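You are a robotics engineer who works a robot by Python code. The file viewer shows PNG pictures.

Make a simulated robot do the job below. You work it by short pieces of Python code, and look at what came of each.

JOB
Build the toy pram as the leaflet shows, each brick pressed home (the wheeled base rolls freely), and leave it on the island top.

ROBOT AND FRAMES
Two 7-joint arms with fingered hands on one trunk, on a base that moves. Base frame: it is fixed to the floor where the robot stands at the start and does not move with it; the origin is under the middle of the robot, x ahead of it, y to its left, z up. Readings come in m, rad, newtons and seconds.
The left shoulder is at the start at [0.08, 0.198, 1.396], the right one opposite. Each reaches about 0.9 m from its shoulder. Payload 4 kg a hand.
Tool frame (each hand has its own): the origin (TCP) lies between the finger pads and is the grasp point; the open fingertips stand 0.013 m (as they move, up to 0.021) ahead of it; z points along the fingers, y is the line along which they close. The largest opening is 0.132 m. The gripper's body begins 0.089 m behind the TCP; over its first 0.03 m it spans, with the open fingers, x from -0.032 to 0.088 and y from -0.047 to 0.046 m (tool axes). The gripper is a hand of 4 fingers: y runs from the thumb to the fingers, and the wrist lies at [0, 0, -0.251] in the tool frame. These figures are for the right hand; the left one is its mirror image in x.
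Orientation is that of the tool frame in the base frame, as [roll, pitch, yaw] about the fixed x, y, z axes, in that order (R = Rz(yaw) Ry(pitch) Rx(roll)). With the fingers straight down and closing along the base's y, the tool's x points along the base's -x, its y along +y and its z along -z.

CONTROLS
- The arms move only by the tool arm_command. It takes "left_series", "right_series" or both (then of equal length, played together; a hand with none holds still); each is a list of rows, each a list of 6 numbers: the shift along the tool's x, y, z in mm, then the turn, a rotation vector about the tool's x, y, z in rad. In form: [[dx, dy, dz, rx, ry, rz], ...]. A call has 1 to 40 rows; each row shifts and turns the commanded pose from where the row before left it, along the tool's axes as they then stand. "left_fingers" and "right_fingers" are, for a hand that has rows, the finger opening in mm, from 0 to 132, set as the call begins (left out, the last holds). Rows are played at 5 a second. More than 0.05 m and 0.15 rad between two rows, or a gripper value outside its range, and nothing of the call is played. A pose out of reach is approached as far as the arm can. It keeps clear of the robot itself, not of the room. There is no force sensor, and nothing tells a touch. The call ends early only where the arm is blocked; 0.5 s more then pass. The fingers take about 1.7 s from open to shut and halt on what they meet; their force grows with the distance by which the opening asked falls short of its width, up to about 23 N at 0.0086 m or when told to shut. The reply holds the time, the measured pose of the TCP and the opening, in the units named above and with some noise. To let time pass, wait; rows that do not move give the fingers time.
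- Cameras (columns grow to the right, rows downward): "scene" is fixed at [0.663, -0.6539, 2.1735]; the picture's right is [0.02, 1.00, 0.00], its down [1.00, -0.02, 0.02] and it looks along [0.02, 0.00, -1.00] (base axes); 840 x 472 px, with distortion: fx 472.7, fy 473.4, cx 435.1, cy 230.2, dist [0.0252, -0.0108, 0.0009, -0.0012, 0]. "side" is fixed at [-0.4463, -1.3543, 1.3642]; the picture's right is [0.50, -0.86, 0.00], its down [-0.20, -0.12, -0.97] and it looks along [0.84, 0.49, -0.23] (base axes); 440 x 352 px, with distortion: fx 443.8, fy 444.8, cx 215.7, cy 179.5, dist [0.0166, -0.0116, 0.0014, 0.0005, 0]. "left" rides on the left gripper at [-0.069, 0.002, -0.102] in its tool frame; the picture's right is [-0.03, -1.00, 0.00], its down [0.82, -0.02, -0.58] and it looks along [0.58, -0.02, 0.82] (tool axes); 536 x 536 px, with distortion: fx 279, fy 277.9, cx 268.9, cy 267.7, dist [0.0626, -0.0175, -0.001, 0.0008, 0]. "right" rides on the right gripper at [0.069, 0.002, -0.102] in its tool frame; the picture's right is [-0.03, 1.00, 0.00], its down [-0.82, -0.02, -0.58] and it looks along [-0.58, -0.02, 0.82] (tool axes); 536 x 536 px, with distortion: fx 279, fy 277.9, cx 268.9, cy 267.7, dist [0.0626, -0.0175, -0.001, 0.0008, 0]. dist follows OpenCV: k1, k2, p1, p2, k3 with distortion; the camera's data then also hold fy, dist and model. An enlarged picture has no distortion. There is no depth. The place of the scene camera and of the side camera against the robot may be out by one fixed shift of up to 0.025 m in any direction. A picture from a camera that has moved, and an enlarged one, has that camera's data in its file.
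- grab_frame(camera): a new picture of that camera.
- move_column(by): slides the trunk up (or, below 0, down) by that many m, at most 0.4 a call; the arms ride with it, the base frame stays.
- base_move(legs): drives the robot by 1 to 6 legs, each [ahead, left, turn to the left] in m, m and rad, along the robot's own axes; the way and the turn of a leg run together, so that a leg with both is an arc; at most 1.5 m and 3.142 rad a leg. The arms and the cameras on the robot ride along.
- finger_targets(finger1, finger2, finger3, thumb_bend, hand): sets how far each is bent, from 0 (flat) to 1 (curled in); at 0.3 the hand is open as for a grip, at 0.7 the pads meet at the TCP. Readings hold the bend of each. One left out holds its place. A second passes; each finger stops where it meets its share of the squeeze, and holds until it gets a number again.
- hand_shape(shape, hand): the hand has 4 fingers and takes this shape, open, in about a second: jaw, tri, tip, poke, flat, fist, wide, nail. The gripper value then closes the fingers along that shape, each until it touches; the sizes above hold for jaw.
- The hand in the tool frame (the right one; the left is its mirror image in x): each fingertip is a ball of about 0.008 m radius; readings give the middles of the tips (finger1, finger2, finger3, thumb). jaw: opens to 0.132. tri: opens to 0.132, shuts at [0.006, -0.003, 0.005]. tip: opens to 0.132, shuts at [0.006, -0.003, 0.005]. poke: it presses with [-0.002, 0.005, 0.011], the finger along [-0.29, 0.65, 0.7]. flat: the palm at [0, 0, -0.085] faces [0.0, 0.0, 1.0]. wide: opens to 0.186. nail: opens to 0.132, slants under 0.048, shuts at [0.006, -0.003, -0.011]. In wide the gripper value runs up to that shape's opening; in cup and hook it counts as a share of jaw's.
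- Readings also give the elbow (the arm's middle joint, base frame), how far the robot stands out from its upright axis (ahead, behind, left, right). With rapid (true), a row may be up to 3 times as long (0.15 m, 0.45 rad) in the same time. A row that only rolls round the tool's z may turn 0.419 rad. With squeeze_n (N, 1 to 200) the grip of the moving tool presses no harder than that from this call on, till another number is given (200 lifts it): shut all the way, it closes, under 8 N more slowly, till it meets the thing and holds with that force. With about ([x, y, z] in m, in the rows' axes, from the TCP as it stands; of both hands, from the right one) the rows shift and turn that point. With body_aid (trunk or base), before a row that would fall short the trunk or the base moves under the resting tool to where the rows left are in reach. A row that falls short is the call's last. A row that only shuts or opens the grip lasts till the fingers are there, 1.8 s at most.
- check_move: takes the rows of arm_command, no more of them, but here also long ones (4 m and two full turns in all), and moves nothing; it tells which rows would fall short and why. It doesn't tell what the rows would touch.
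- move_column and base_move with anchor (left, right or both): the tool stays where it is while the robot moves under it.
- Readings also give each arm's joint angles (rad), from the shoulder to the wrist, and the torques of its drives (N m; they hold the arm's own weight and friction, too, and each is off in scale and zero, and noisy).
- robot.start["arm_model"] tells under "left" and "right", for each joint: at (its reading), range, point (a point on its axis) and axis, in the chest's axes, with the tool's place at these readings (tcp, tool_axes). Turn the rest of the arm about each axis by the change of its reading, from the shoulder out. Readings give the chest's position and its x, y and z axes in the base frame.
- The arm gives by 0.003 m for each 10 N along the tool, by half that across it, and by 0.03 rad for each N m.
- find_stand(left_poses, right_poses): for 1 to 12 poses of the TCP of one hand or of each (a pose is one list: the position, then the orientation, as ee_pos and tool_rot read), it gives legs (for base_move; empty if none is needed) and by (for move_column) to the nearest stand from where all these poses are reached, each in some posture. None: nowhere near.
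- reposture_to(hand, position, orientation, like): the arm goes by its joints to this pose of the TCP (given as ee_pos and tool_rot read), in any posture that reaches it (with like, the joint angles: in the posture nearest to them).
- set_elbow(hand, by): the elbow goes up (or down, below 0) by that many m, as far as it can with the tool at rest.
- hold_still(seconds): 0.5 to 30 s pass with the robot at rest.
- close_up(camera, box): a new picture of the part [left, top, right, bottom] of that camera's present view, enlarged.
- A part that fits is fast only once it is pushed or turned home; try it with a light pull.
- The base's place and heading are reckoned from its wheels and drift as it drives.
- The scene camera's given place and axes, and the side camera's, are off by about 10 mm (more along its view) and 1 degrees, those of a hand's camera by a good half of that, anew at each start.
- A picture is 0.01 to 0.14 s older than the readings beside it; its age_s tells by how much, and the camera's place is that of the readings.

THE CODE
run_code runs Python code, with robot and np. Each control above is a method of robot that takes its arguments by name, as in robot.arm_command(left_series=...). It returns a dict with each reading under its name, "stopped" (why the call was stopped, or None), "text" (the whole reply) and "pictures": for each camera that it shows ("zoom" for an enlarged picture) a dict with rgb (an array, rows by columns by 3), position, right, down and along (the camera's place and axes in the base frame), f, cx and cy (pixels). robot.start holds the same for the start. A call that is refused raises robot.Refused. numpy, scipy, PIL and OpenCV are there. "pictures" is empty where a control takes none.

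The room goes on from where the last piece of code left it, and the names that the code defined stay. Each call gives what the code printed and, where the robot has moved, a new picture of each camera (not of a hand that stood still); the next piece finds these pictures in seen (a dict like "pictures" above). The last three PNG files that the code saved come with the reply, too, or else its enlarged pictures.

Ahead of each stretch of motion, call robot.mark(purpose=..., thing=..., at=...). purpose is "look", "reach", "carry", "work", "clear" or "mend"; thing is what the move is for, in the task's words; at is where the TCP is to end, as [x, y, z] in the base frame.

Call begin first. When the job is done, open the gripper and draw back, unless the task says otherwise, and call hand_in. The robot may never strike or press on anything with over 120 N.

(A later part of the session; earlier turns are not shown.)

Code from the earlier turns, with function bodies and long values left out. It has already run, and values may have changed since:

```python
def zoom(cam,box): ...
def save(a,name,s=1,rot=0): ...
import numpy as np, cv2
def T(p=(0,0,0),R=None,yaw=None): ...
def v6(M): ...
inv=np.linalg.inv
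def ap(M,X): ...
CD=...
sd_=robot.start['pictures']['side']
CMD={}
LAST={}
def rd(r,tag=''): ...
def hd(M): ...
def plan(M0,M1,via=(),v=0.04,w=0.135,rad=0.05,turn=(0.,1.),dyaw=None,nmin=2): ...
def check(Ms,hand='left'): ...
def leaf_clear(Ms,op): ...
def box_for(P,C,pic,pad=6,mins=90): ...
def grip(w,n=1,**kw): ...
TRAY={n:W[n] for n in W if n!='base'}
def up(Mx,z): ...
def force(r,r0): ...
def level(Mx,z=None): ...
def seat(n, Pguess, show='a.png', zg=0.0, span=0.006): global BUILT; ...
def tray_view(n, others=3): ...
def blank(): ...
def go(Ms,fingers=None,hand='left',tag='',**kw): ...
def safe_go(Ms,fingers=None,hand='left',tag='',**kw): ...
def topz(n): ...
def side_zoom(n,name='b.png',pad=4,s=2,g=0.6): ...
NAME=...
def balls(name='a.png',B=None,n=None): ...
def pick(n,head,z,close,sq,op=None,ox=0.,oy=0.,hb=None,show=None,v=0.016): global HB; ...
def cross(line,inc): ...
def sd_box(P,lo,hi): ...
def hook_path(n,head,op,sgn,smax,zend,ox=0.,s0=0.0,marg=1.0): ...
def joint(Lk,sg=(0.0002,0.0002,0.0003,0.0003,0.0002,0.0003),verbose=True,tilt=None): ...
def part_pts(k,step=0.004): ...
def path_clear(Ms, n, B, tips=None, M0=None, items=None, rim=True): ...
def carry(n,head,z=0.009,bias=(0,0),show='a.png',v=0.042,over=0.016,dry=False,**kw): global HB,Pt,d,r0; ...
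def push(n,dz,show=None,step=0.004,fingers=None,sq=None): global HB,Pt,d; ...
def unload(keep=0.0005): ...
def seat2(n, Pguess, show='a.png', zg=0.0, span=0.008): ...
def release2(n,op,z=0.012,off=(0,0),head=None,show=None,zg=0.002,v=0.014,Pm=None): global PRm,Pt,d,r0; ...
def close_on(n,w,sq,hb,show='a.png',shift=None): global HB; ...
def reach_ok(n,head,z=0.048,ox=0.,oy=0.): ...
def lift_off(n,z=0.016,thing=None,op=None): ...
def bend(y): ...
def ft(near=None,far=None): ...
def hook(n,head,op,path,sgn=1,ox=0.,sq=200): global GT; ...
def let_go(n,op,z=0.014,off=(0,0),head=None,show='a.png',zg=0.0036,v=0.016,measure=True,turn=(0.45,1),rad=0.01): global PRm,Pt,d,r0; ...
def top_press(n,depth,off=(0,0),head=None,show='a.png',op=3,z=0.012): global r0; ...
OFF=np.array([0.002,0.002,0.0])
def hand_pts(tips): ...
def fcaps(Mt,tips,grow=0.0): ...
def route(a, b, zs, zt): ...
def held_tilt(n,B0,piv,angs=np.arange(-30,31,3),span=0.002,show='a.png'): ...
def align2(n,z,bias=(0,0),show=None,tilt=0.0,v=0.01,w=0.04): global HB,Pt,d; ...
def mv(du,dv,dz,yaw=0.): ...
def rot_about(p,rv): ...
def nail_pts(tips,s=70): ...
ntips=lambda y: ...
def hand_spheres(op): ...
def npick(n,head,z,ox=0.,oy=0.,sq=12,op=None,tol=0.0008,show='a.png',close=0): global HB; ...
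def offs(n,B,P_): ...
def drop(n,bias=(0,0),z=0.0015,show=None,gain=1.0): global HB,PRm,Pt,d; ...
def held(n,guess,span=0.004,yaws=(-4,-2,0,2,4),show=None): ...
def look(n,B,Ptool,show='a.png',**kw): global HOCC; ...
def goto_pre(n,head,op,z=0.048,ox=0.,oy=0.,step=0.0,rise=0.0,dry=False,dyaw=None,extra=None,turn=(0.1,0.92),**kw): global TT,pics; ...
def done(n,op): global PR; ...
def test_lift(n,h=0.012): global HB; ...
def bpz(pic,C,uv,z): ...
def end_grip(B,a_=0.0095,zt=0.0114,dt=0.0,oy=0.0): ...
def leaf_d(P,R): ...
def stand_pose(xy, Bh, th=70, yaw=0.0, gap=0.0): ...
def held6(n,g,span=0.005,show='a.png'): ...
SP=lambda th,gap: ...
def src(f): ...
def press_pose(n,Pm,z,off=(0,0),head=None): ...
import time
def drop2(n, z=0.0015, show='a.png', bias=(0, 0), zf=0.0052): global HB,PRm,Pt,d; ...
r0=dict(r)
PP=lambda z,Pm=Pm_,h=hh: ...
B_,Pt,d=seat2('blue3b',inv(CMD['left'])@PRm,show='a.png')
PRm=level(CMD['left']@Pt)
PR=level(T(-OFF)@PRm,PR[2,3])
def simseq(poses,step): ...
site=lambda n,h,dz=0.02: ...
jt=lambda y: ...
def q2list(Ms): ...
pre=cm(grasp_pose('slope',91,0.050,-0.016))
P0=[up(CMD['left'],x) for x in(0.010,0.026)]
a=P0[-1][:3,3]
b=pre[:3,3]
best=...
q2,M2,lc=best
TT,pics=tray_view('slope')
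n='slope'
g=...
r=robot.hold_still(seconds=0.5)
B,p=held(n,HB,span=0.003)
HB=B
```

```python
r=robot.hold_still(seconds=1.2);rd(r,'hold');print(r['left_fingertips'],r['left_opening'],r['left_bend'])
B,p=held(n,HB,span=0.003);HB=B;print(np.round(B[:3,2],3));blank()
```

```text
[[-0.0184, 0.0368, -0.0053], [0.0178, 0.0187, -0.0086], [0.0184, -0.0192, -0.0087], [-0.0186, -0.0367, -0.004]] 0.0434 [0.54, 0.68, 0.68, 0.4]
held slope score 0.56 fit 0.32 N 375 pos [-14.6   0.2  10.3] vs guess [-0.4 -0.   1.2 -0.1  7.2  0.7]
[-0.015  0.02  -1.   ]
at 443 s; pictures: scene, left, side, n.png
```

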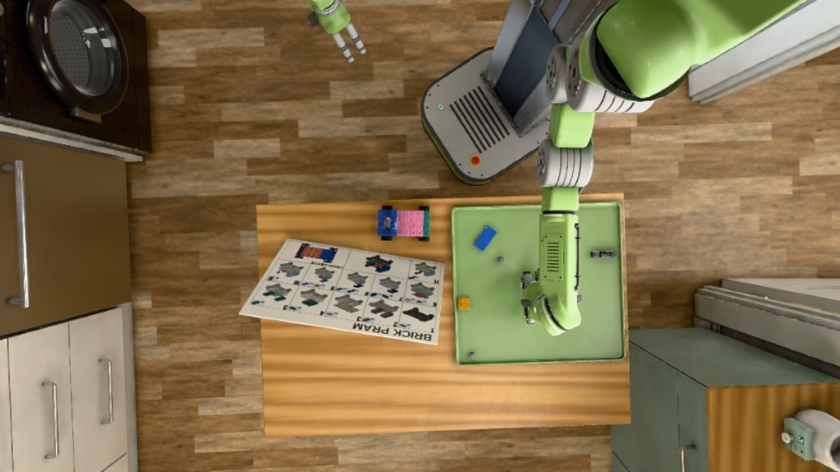

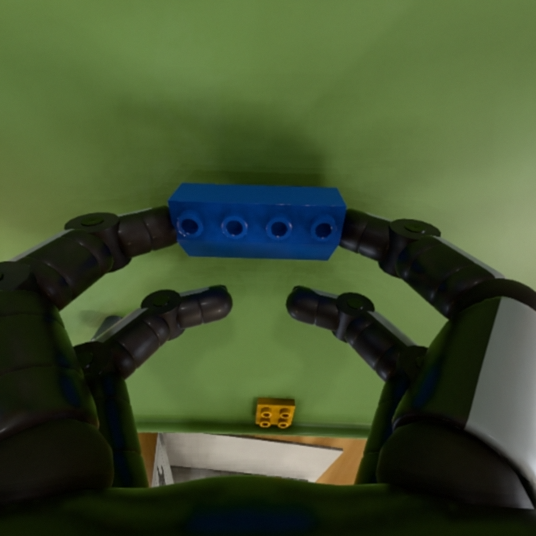

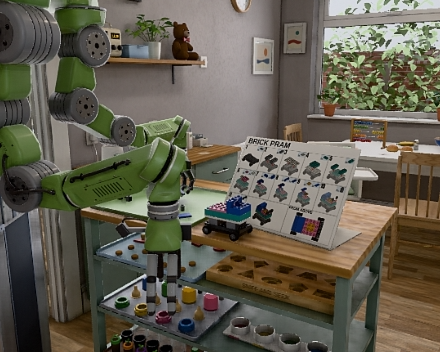

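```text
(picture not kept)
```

```python
r=grip(0,squeeze_n=12);print(r['left_fingertips'],r['left_opening'])
B,p=held(n,HB,span=0.003);HB=B;print(np.round(B[:3,2],3))
r=robot.hold_still(seconds=0.8);rd(r,'hold');print(r['left_fingertips'],r['left_opening'],r['left_bend'])
B,p=held(n,HB,span=0.003);HB=B;print(np.round(B[:3,2],3));balls('a.png',HB,n)
```

```text
grip 0 rows 1 t 443.4 err [-2.5  1.6  1.9] open 41.5 
[[-0.0185, 0.0368, -0.006], [0.0181, 0.0208, -0.0097], [0.018, -0.0205, -0.0102], [-0.0185, -0.037, -0.006]] 0.0415
held slope score 0.53 fit 0.33 N 382 pos [-14.6  -0.9   8.5] vs guess [  1.1  -0.    1.8  -0.1 -21.1  -0.2]
[-0.015  0.041 -0.999]
[[-0.0185, 0.0368, -0.006], [0.0184, 0.0204, -0.0105], [0.018, -0.0205, -0.0102], [-0.0185, -0.037, -0.006]] 0.0412 [0.55, 0.68, 0.68, 0.41]
held slope score 0.54 fit 0.31 N 373 pos [-14.6  -0.9   8.5] vs guess [-0.   0.  -0.  -0.  -0.4  0.2]
[-0.015  0.041 -0.999]
at 444 s; pictures: scene, side, a.png
```

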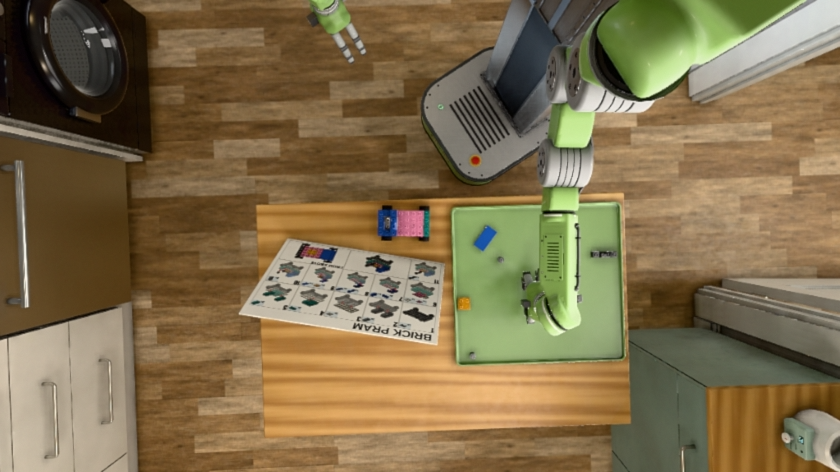

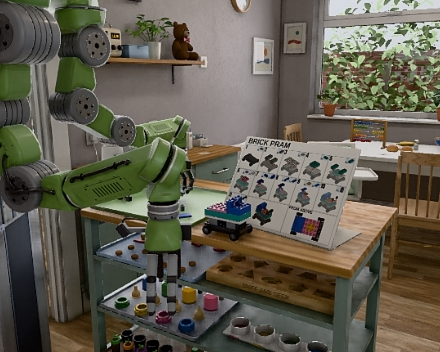

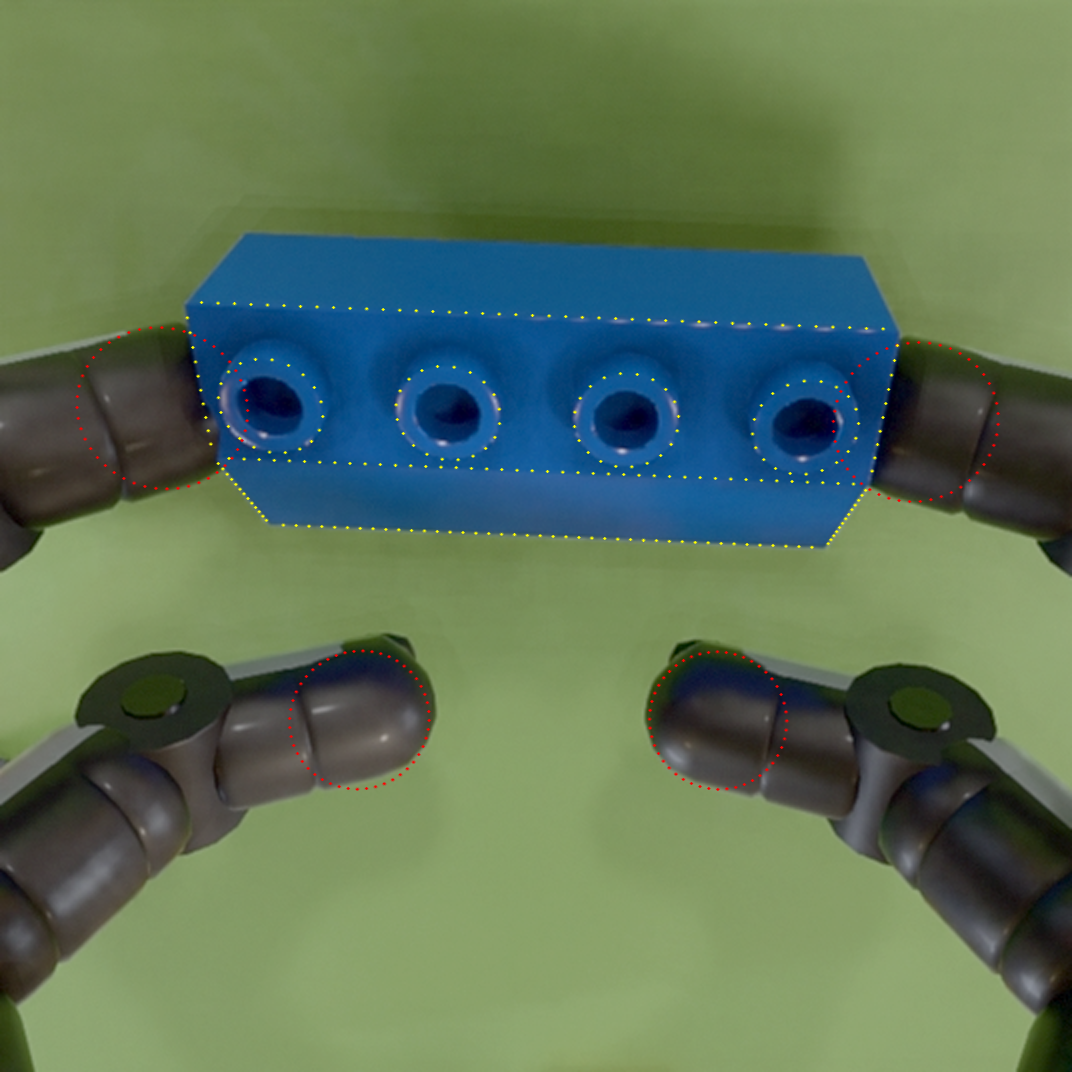

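```python
_route0=route
def route(a,b,zs,zt):
    if LAST['robot x, y, heading'][0]>0.2 and b[0]>0.75:
        zm=max(zs,(zs+zt)/2);return [[a[0],a[1],zs],[0.79,-0.615,zm+0.004],[b[0],b[1],zt]]
    return _route0(a,b,zs,zt)
Ms=carry('slope',85,z=0.012,bias=(-0.005,0),dry=True);print(check(Ms,'left')[:60],leaf_clear(Ms,0.066),q2list(Ms))
r=carry('slope',85,z=0.012,bias=(-0.005,0));print(np.round(d*1000,2),np.round(HB[:3,2],3))
```

```text
scene pram: score 0.62 fit 0.28/2660 [ 0.6671 -0.7477  0.9025] 85.07
rows 14 leaflet 0.035 q2 -0.46 heading 85.2
 gaps [(12, {'bluearch': 3.9}), (13, {'bluearch': 5.2})]
every row is in reach
left fingertips at the last pose, as n 0.02713741353899511 [-0.29 -0.34 -0.4  -0.44 -0.46 -0.46 -0.44 -0.4  -0.34 -0.27 -0.17 -0.06 -0.01 -0.01]
scene pram: score 0.60 fit 0.28/2656 [ 0.6671 -0.7477  0.9025] 85.07
rows 14 leaflet 0.035 q2 -0.46 heading 85.2
 gaps [(12, {'bluearch': 3.9}), (13, {'bluearch': 5.2})]
hover slope rows 14 t 448.3 err [-0.2  1.9  4.8] open 40.8 
held slope score 0.59 fit 0.31 N 391 pos [-14.5  -0.8   8.8] vs guess [-0.1 -0.1 -0.3 -1.7 19.8 -0.2]
pram 0.58 fit 0.36/1258 sd [0.1  0.1  0.08] | OFF mm [-2.71  0.43 13.91] mrad [19.4  9.9 -1.9]
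   JOINT mm [-2.64  0.43 14.1 ] mrad [18.4 14.4 -1.4]
 true-cmd [-2.2  0.5  2.3]
[-2.68  0.43 14.   18.89 12.14 -1.61] [-0.019  0.022 -1.   ]
at 448 s; pictures: scene, left, side, a.png
```

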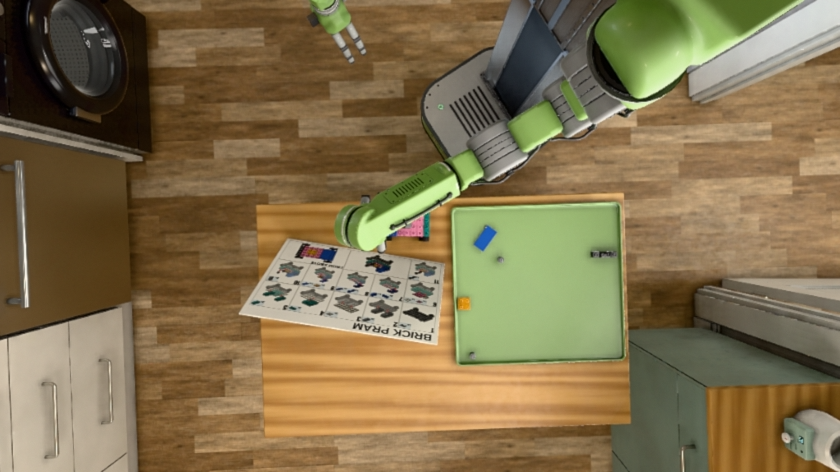

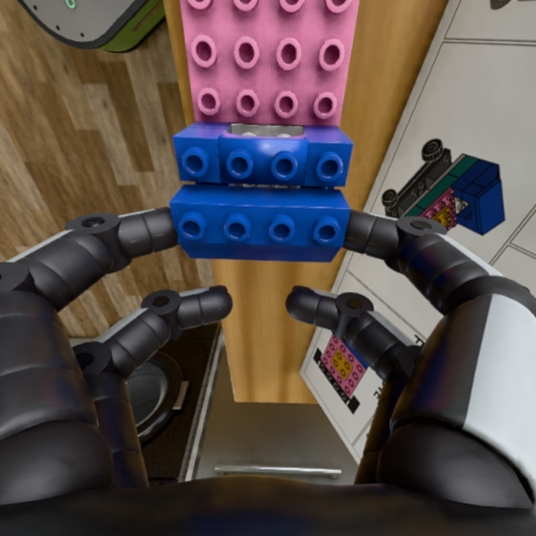

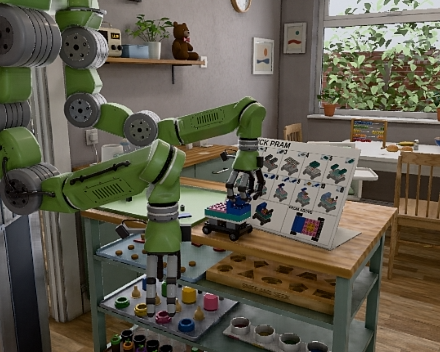

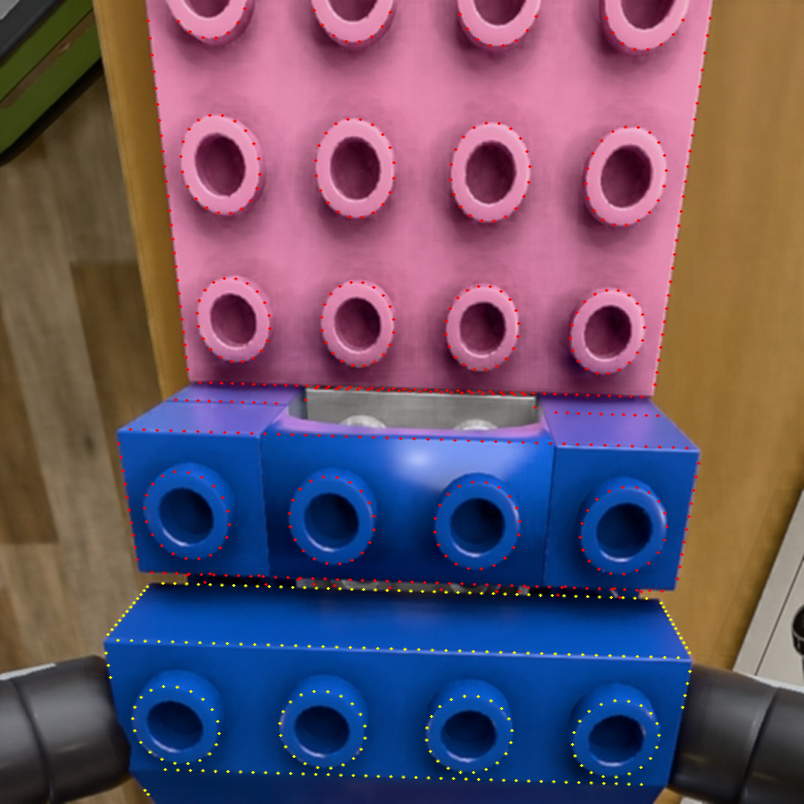

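```python
r=align2('slope',0.0064,bias=(-0.001,0),tilt=0.9,show='a.png');print(np.round(d*1000,2),r['left_fingertips'],force(r,r0))
```

```text
align rows 2 t 449.2 err [0.9 1.4 3.5] open 40.8 
held slope score 0.63 fit 0.30 N 353 pos [-14.5  -0.8   8.7] vs guess [-0.   0.   0.   3.9  0.  -0. ]
pram 0.66 fit 0.37/1295 sd [0.1  0.1  0.08] | OFF mm [-1.57  0.21  5.61] mrad [ 4.4 -3.6 -2.6]
   JOINT mm [-1.74  0.22  5.66] mrad [ 3.9  7.4 -2.1]
[-1.66  0.21  5.63  4.17  1.89 -2.39] [[-0.0185, 0.0368, -0.006], [0.0184, 0.0204, -0.0105], [0.0177, -0.0204, -0.0089], [-0.0177, -0.0374, -0.0055]] 1.0
at 449 s; pictures: scene, left, side, a.png
```

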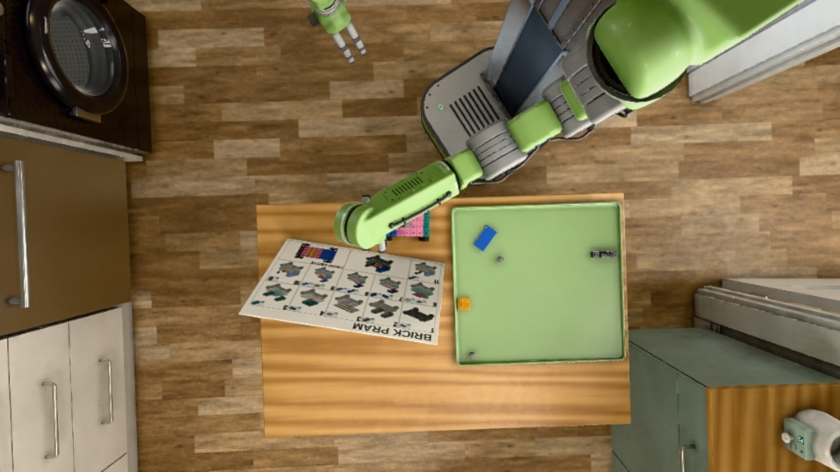

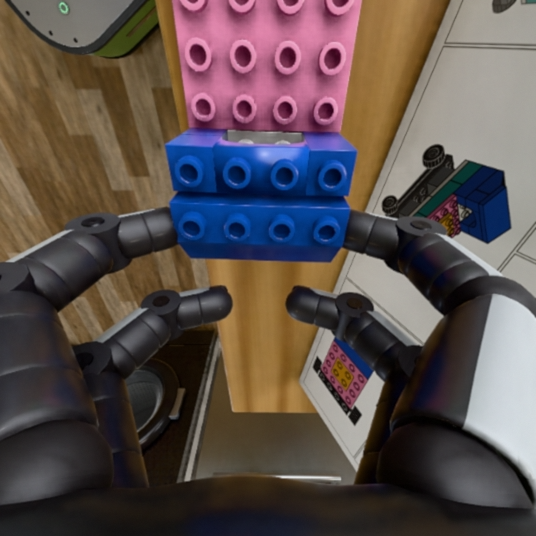

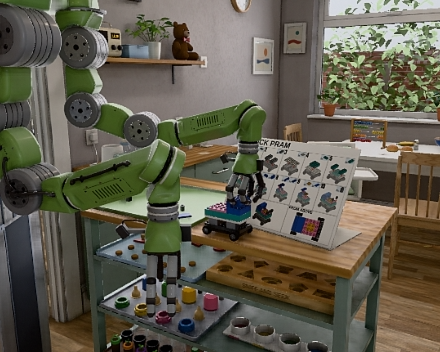

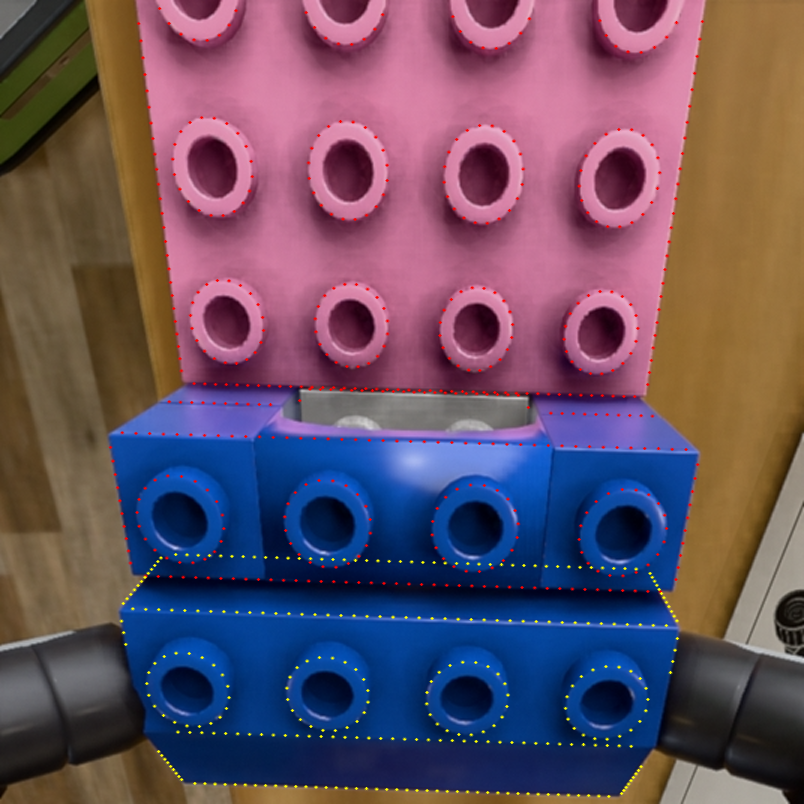

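```python
r=drop('slope',bias=(0.0002,0),z=0.0015,show='a.png');print(r['left_fingertips'],np.round(v6(inv(PRm)@CMD['left']@Pt)*1000,1))
```

```text
set down rows 4 t 450.5 err [1.  1.3 5.1] open 40.8 
held slope score 0.61 fit 0.32 N 344 pos [-14.2  -0.9   8.2] vs guess [  0.1  -0.3   0.4 -21.6  -0.7   3.4]
pram 0.65 fit 0.38/1334 sd [0.09 0.1  0.08] | OFF mm [-0.37  0.14  3.67] mrad [ 2.9 26.2 -3.8]
   JOINT mm [-0.48  0.13  3.68] mrad [ 2.3 33.9 -2.9]
 F 3.6 [-0.42  0.14  3.68  2.6  30.02 -3.32]
[[-0.0179, 0.0368, -0.0063], [0.0184, 0.0204, -0.0105], [0.0177, -0.0204, -0.0089], [-0.0177, -0.0374, -0.0055]] [ 0.4  0.2 -1.6  0.9 -1.5  6.9]
at 451 s; pictures: scene, side, a.png
```

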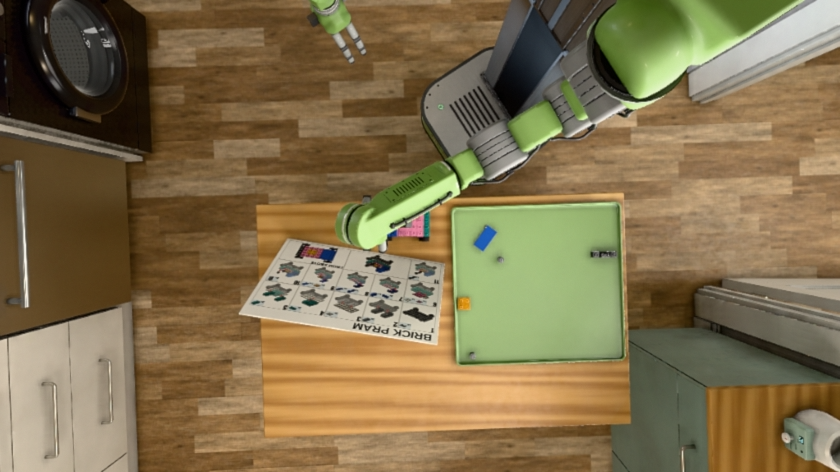

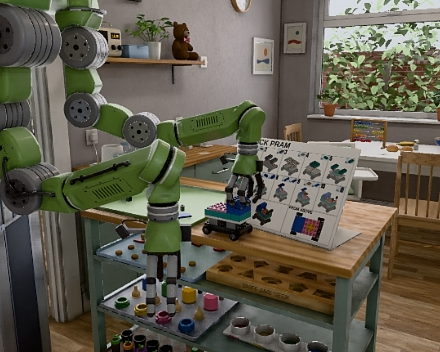

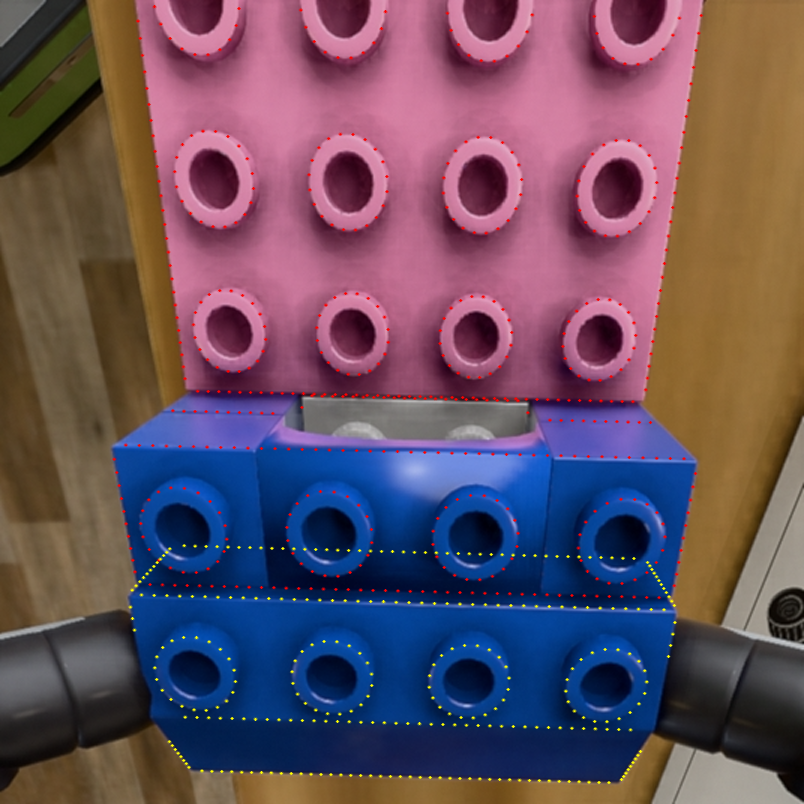

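```python
NAIL=False
Cp=CMD['left'].copy();robot.mark(purpose='work',thing=NAME['slope'],at=[float(v) for v in press_pose('slope',PRm,-0.018,(-0.0203,0))[:3,3]])
r=go([up(Cp,0.001)],tag='unload');Pt=inv(CMD['left'])@PRm@T([0.0004,0,0])
r=let_go('slope',76,z=0.008,off=(-0.0203,0),zg=0.0033,v=0.014)
print(np.round(d*1000,2),r['left_fingertips'])
side_zoom('slope',s=2,pad=8)
```

```text
unload rows 1 t 451.2 err [0.9 1.1 4. ] open 40.8 
open rows 1 t 453.0 err [0.6 1.2 3.6] open 77.9 
rise rows 5 t 454.6 err [0.2 1.4 2.4] open 77.8 
 coarse 0.60
seat slope pram 0.36/1351 part 0.65 0.23/360 off mm [-0.41  0.17  3.12] mrad [ 3.5 22.1 -3.2]
 rolled [-0.8 -0.5 -0.  -1.6 -3.9  4.9]
[-0.41  0.17  3.12  3.5  22.07 -3.19] [[-0.0178, 0.0458, 0.0044], [0.0183, 0.0459, 0.0049], [0.0181, -0.0456, 0.0049], [-0.0181, -0.0456, 0.0046]]
at 455 s; pictures: scene, left, side, a.png, b.png
```

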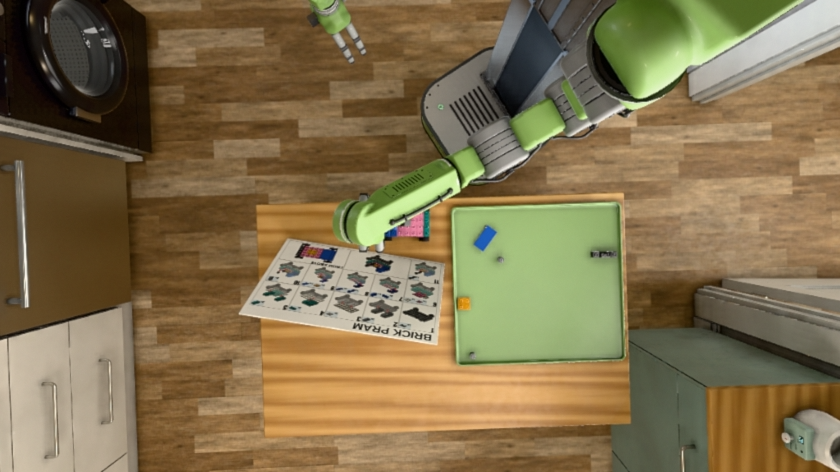

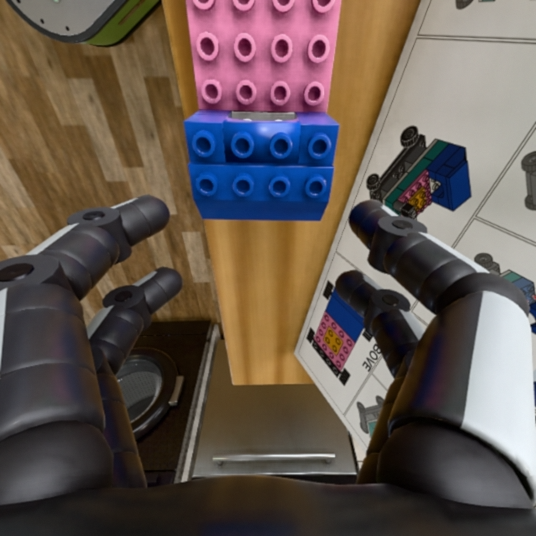

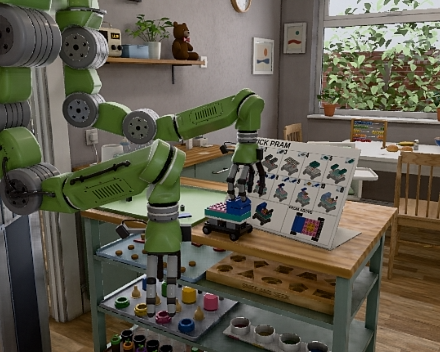

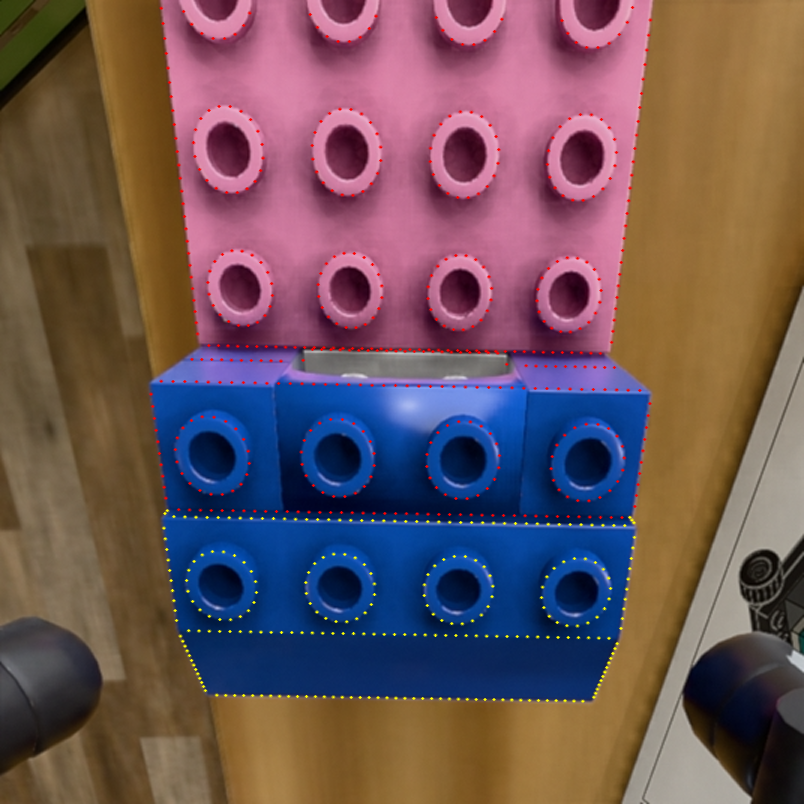

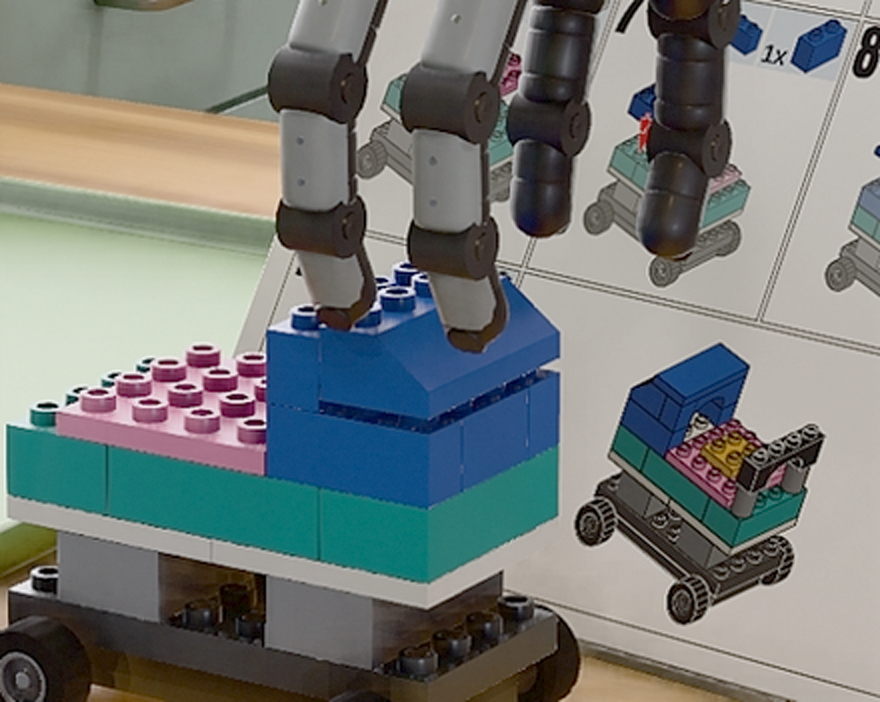

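```python
NAIL=True;n='slope';Pm_=PRm.copy();hh=np.degrees(hd(CMD['left']))
PP=lambda z,Pm=Pm_,h=hh:press_pose('slope',Pm,z,(-0.0202,0),h)
z0=CMD['left'][2,3]-PP(0)[2,3];print(z0)
r=go([PP(z0),PP(z0),PP(z0),PP(0.016),PP(0.010),PP(0.006)],fingers=0,tag='close',squeeze_n=200);r0=dict(r);print(r['left_fingertips'])
B_,Pt,d=seat(n,inv(CMD['left'])@PRm,show='a.png',zg=0.003);print('near pair over u,v',ap(inv(Pt),np.array([[-0.018,0,-0.001]]))*1000, topz(n))
```

```text
0.022037137684537633
close rows 6 t 456.3 err [1.2 1.3 4.7] open 36.2 
[[-0.0178, 0.0238, -0.0092], [0.0179, 0.0235, -0.0111], [0.0182, -0.0242, -0.0114], [-0.018, -0.03, -0.0104]]
seat slope pram 0.42/1285 part 0.53 0.32/298 off mm [-0.63  0.26  3.41] mrad [ 6.9 35.  -4.6]
near pair over u,v [[-50.2544  -0.6438  99.954 ]] 0.09330000000000001
at 457 s; pictures: scene, left, side, a.png
```

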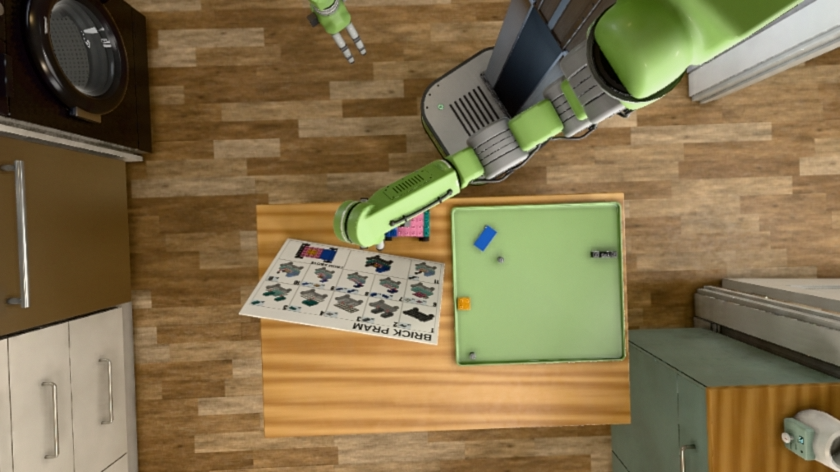

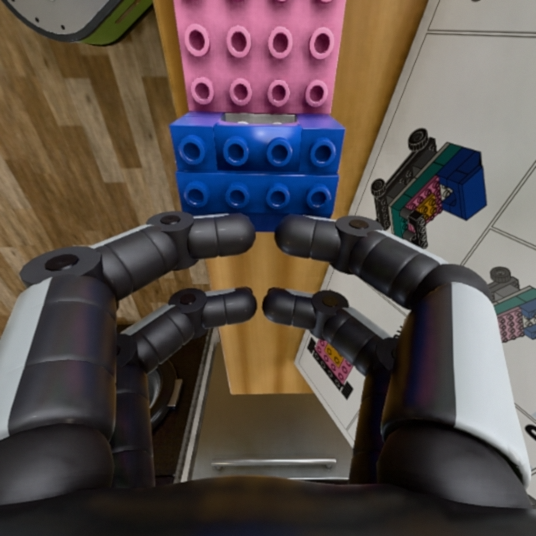

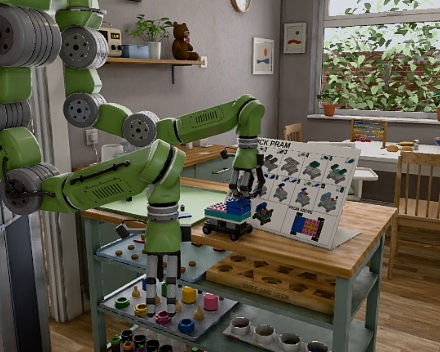

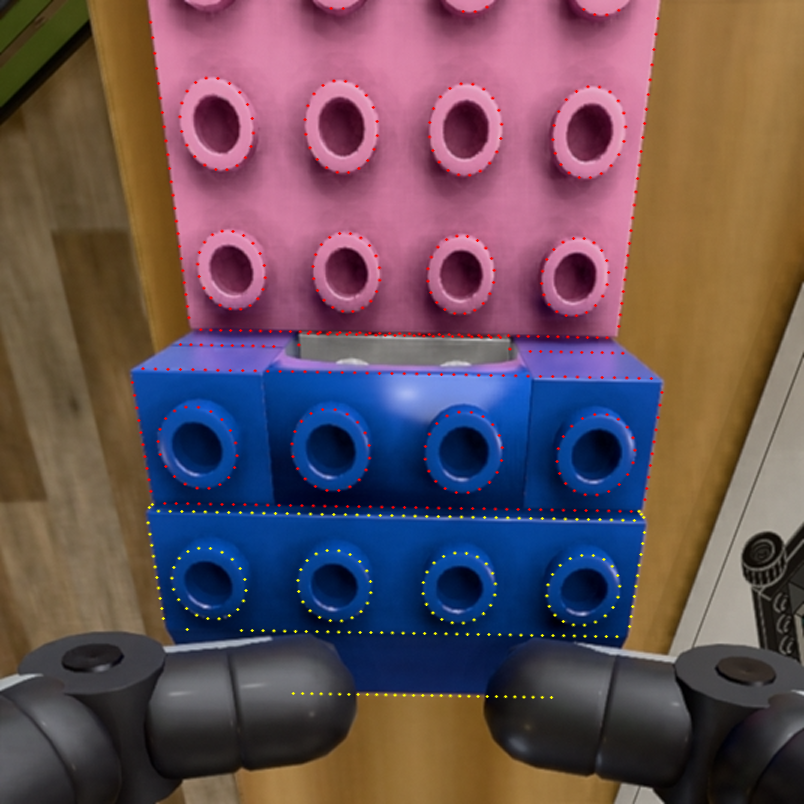

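```python
PP=lambda z,Pm=Pm_,h=hh:press_pose('slope',Pm,z,(-0.0197,0.0004),h)
r=go([PP(0.005),PP(0.004)],tag='shut');r0=dict(r);print(r['left_fingertips'])
r=go([PP(z) for z in (0.001,-0.002,-0.006,-0.010,-0.0135,-0.016)],tag='press');print(' F',force(r,r0),r['left_fingertips'])
B_,Pt,d=seat(n,inv(up(CMD['left'],0.011))@PRm,show='a.png',zg=0.001);print(' give/roll',np.round(v6(inv(PRm)@CMD['left']@Pt)*1000,1),ap(inv(Pt),np.array([[-0.018,0,-0.001]]))*1000)
side_zoom('slope',s=2,pad=8)
```

```text
shut rows 2 t 458.2 err [0.1 2.4 3.7] open 0.0 
[[-0.0179, 0.0041, -0.0117], [0.0183, 0.0047, -0.0109], [0.0181, -0.0055, -0.0107], [-0.018, -0.0057, -0.0126]]
press rows 6 t 459.8 err [-0.5  0.3 12.3] open 0.0 
 F 17.5 [[-0.0175, 0.0039, -0.013], [0.0183, 0.0047, -0.0109], [0.0181, -0.0055, -0.0107], [-0.0174, -0.0057, -0.0132]]
seat slope pram 0.43/1224 part 0.61 0.36/232 off mm [-1.04  0.08  0.16] mrad [ 1.1 35.5 -0.5]
 give/roll [ 1.8  0.5 -9.2  1.5 -0.   4.3] [[-51.5448   0.2176  86.4994]]
at 460 s; pictures: scene, left, side, a.png, b.png
```

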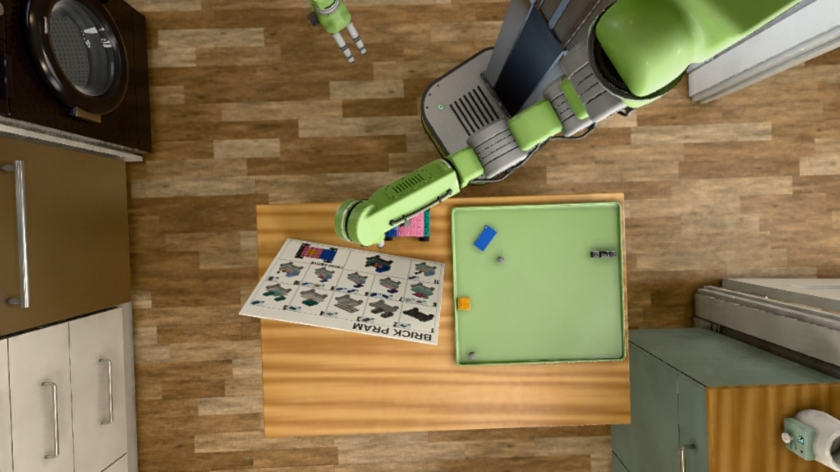

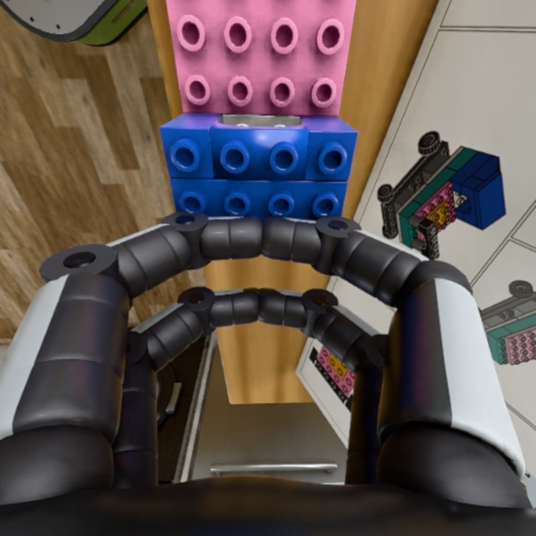

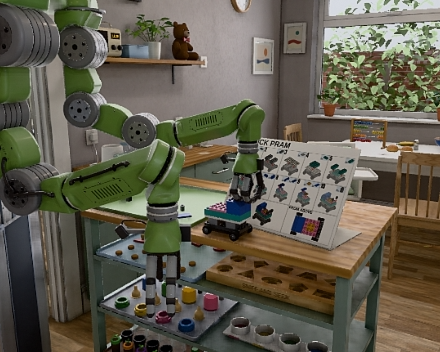

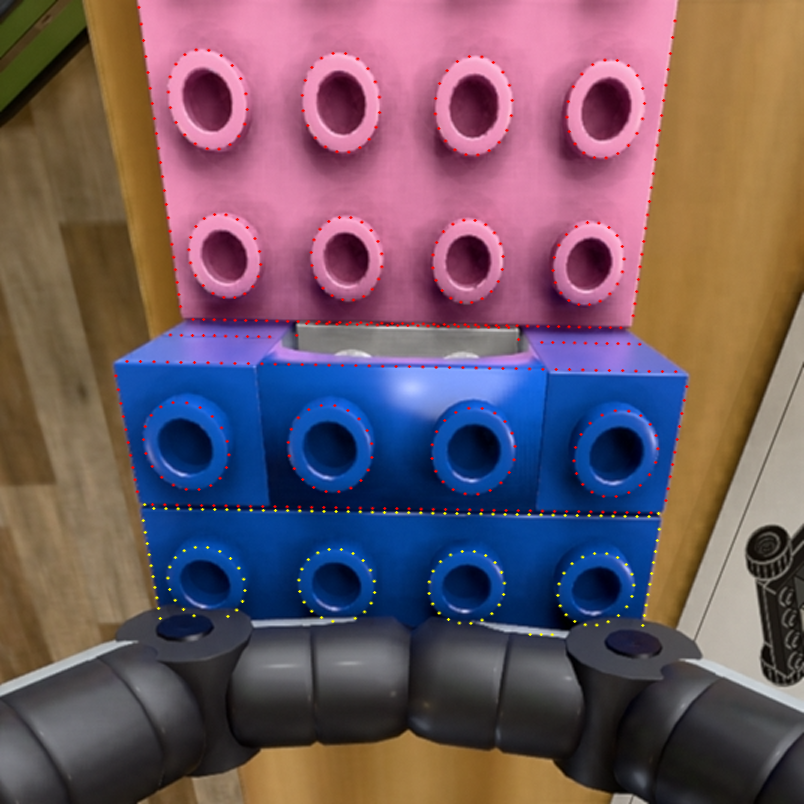

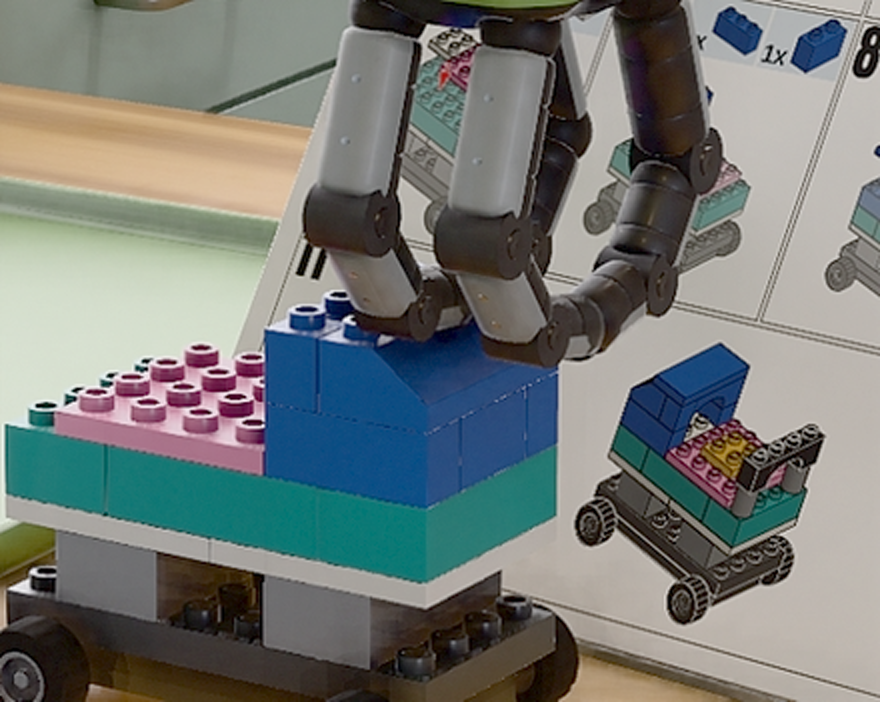

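```python
r=lift_off('slope',z=0.004)
robot.mark(purpose='clear',thing=NAME['slope'],at=[float(v) for v in PP(0.016)[:3,3]])
r=go([PP(0.010),PP(0.016)],fingers=26,tag='rise',squeeze_n=200)
B_,Pt,d=seat2('slope',inv(CMD['left'])@PRm@T([0.0015,0,0]),show='a.png')
PRm=level(CMD['left']@Pt);PR=level(T(-OFF)@PRm,PR[2,3])
X=ap(PR,np.array([[-0.064,0.032,0.06],[-0.016,0.032,0.095],[-0.064,-0.032,0.06],[-0.064,-0.032,0.095]]))
a=zoom('side',box_for(X,CD,sd_,pad=2));save((255*(a['rgb']/255.)**0.6).astype(np.uint8),'b.png',2.6)
```

```text
lift off rows 3 t 460.8 err [-2.1  1.7  4.1] open 0.0 
rise rows 2 t 461.7 err [-0.6  0.7  3.4] open 20.2 
 coarse 0.59
seat slope pram 0.41/1294 part 0.65 0.30/322 off mm [-0.48  0.14 -0.4 ] mrad [ 2.2  8.1 -1.8]
at 462 s; pictures: scene, left, side, a.png, b.png
```

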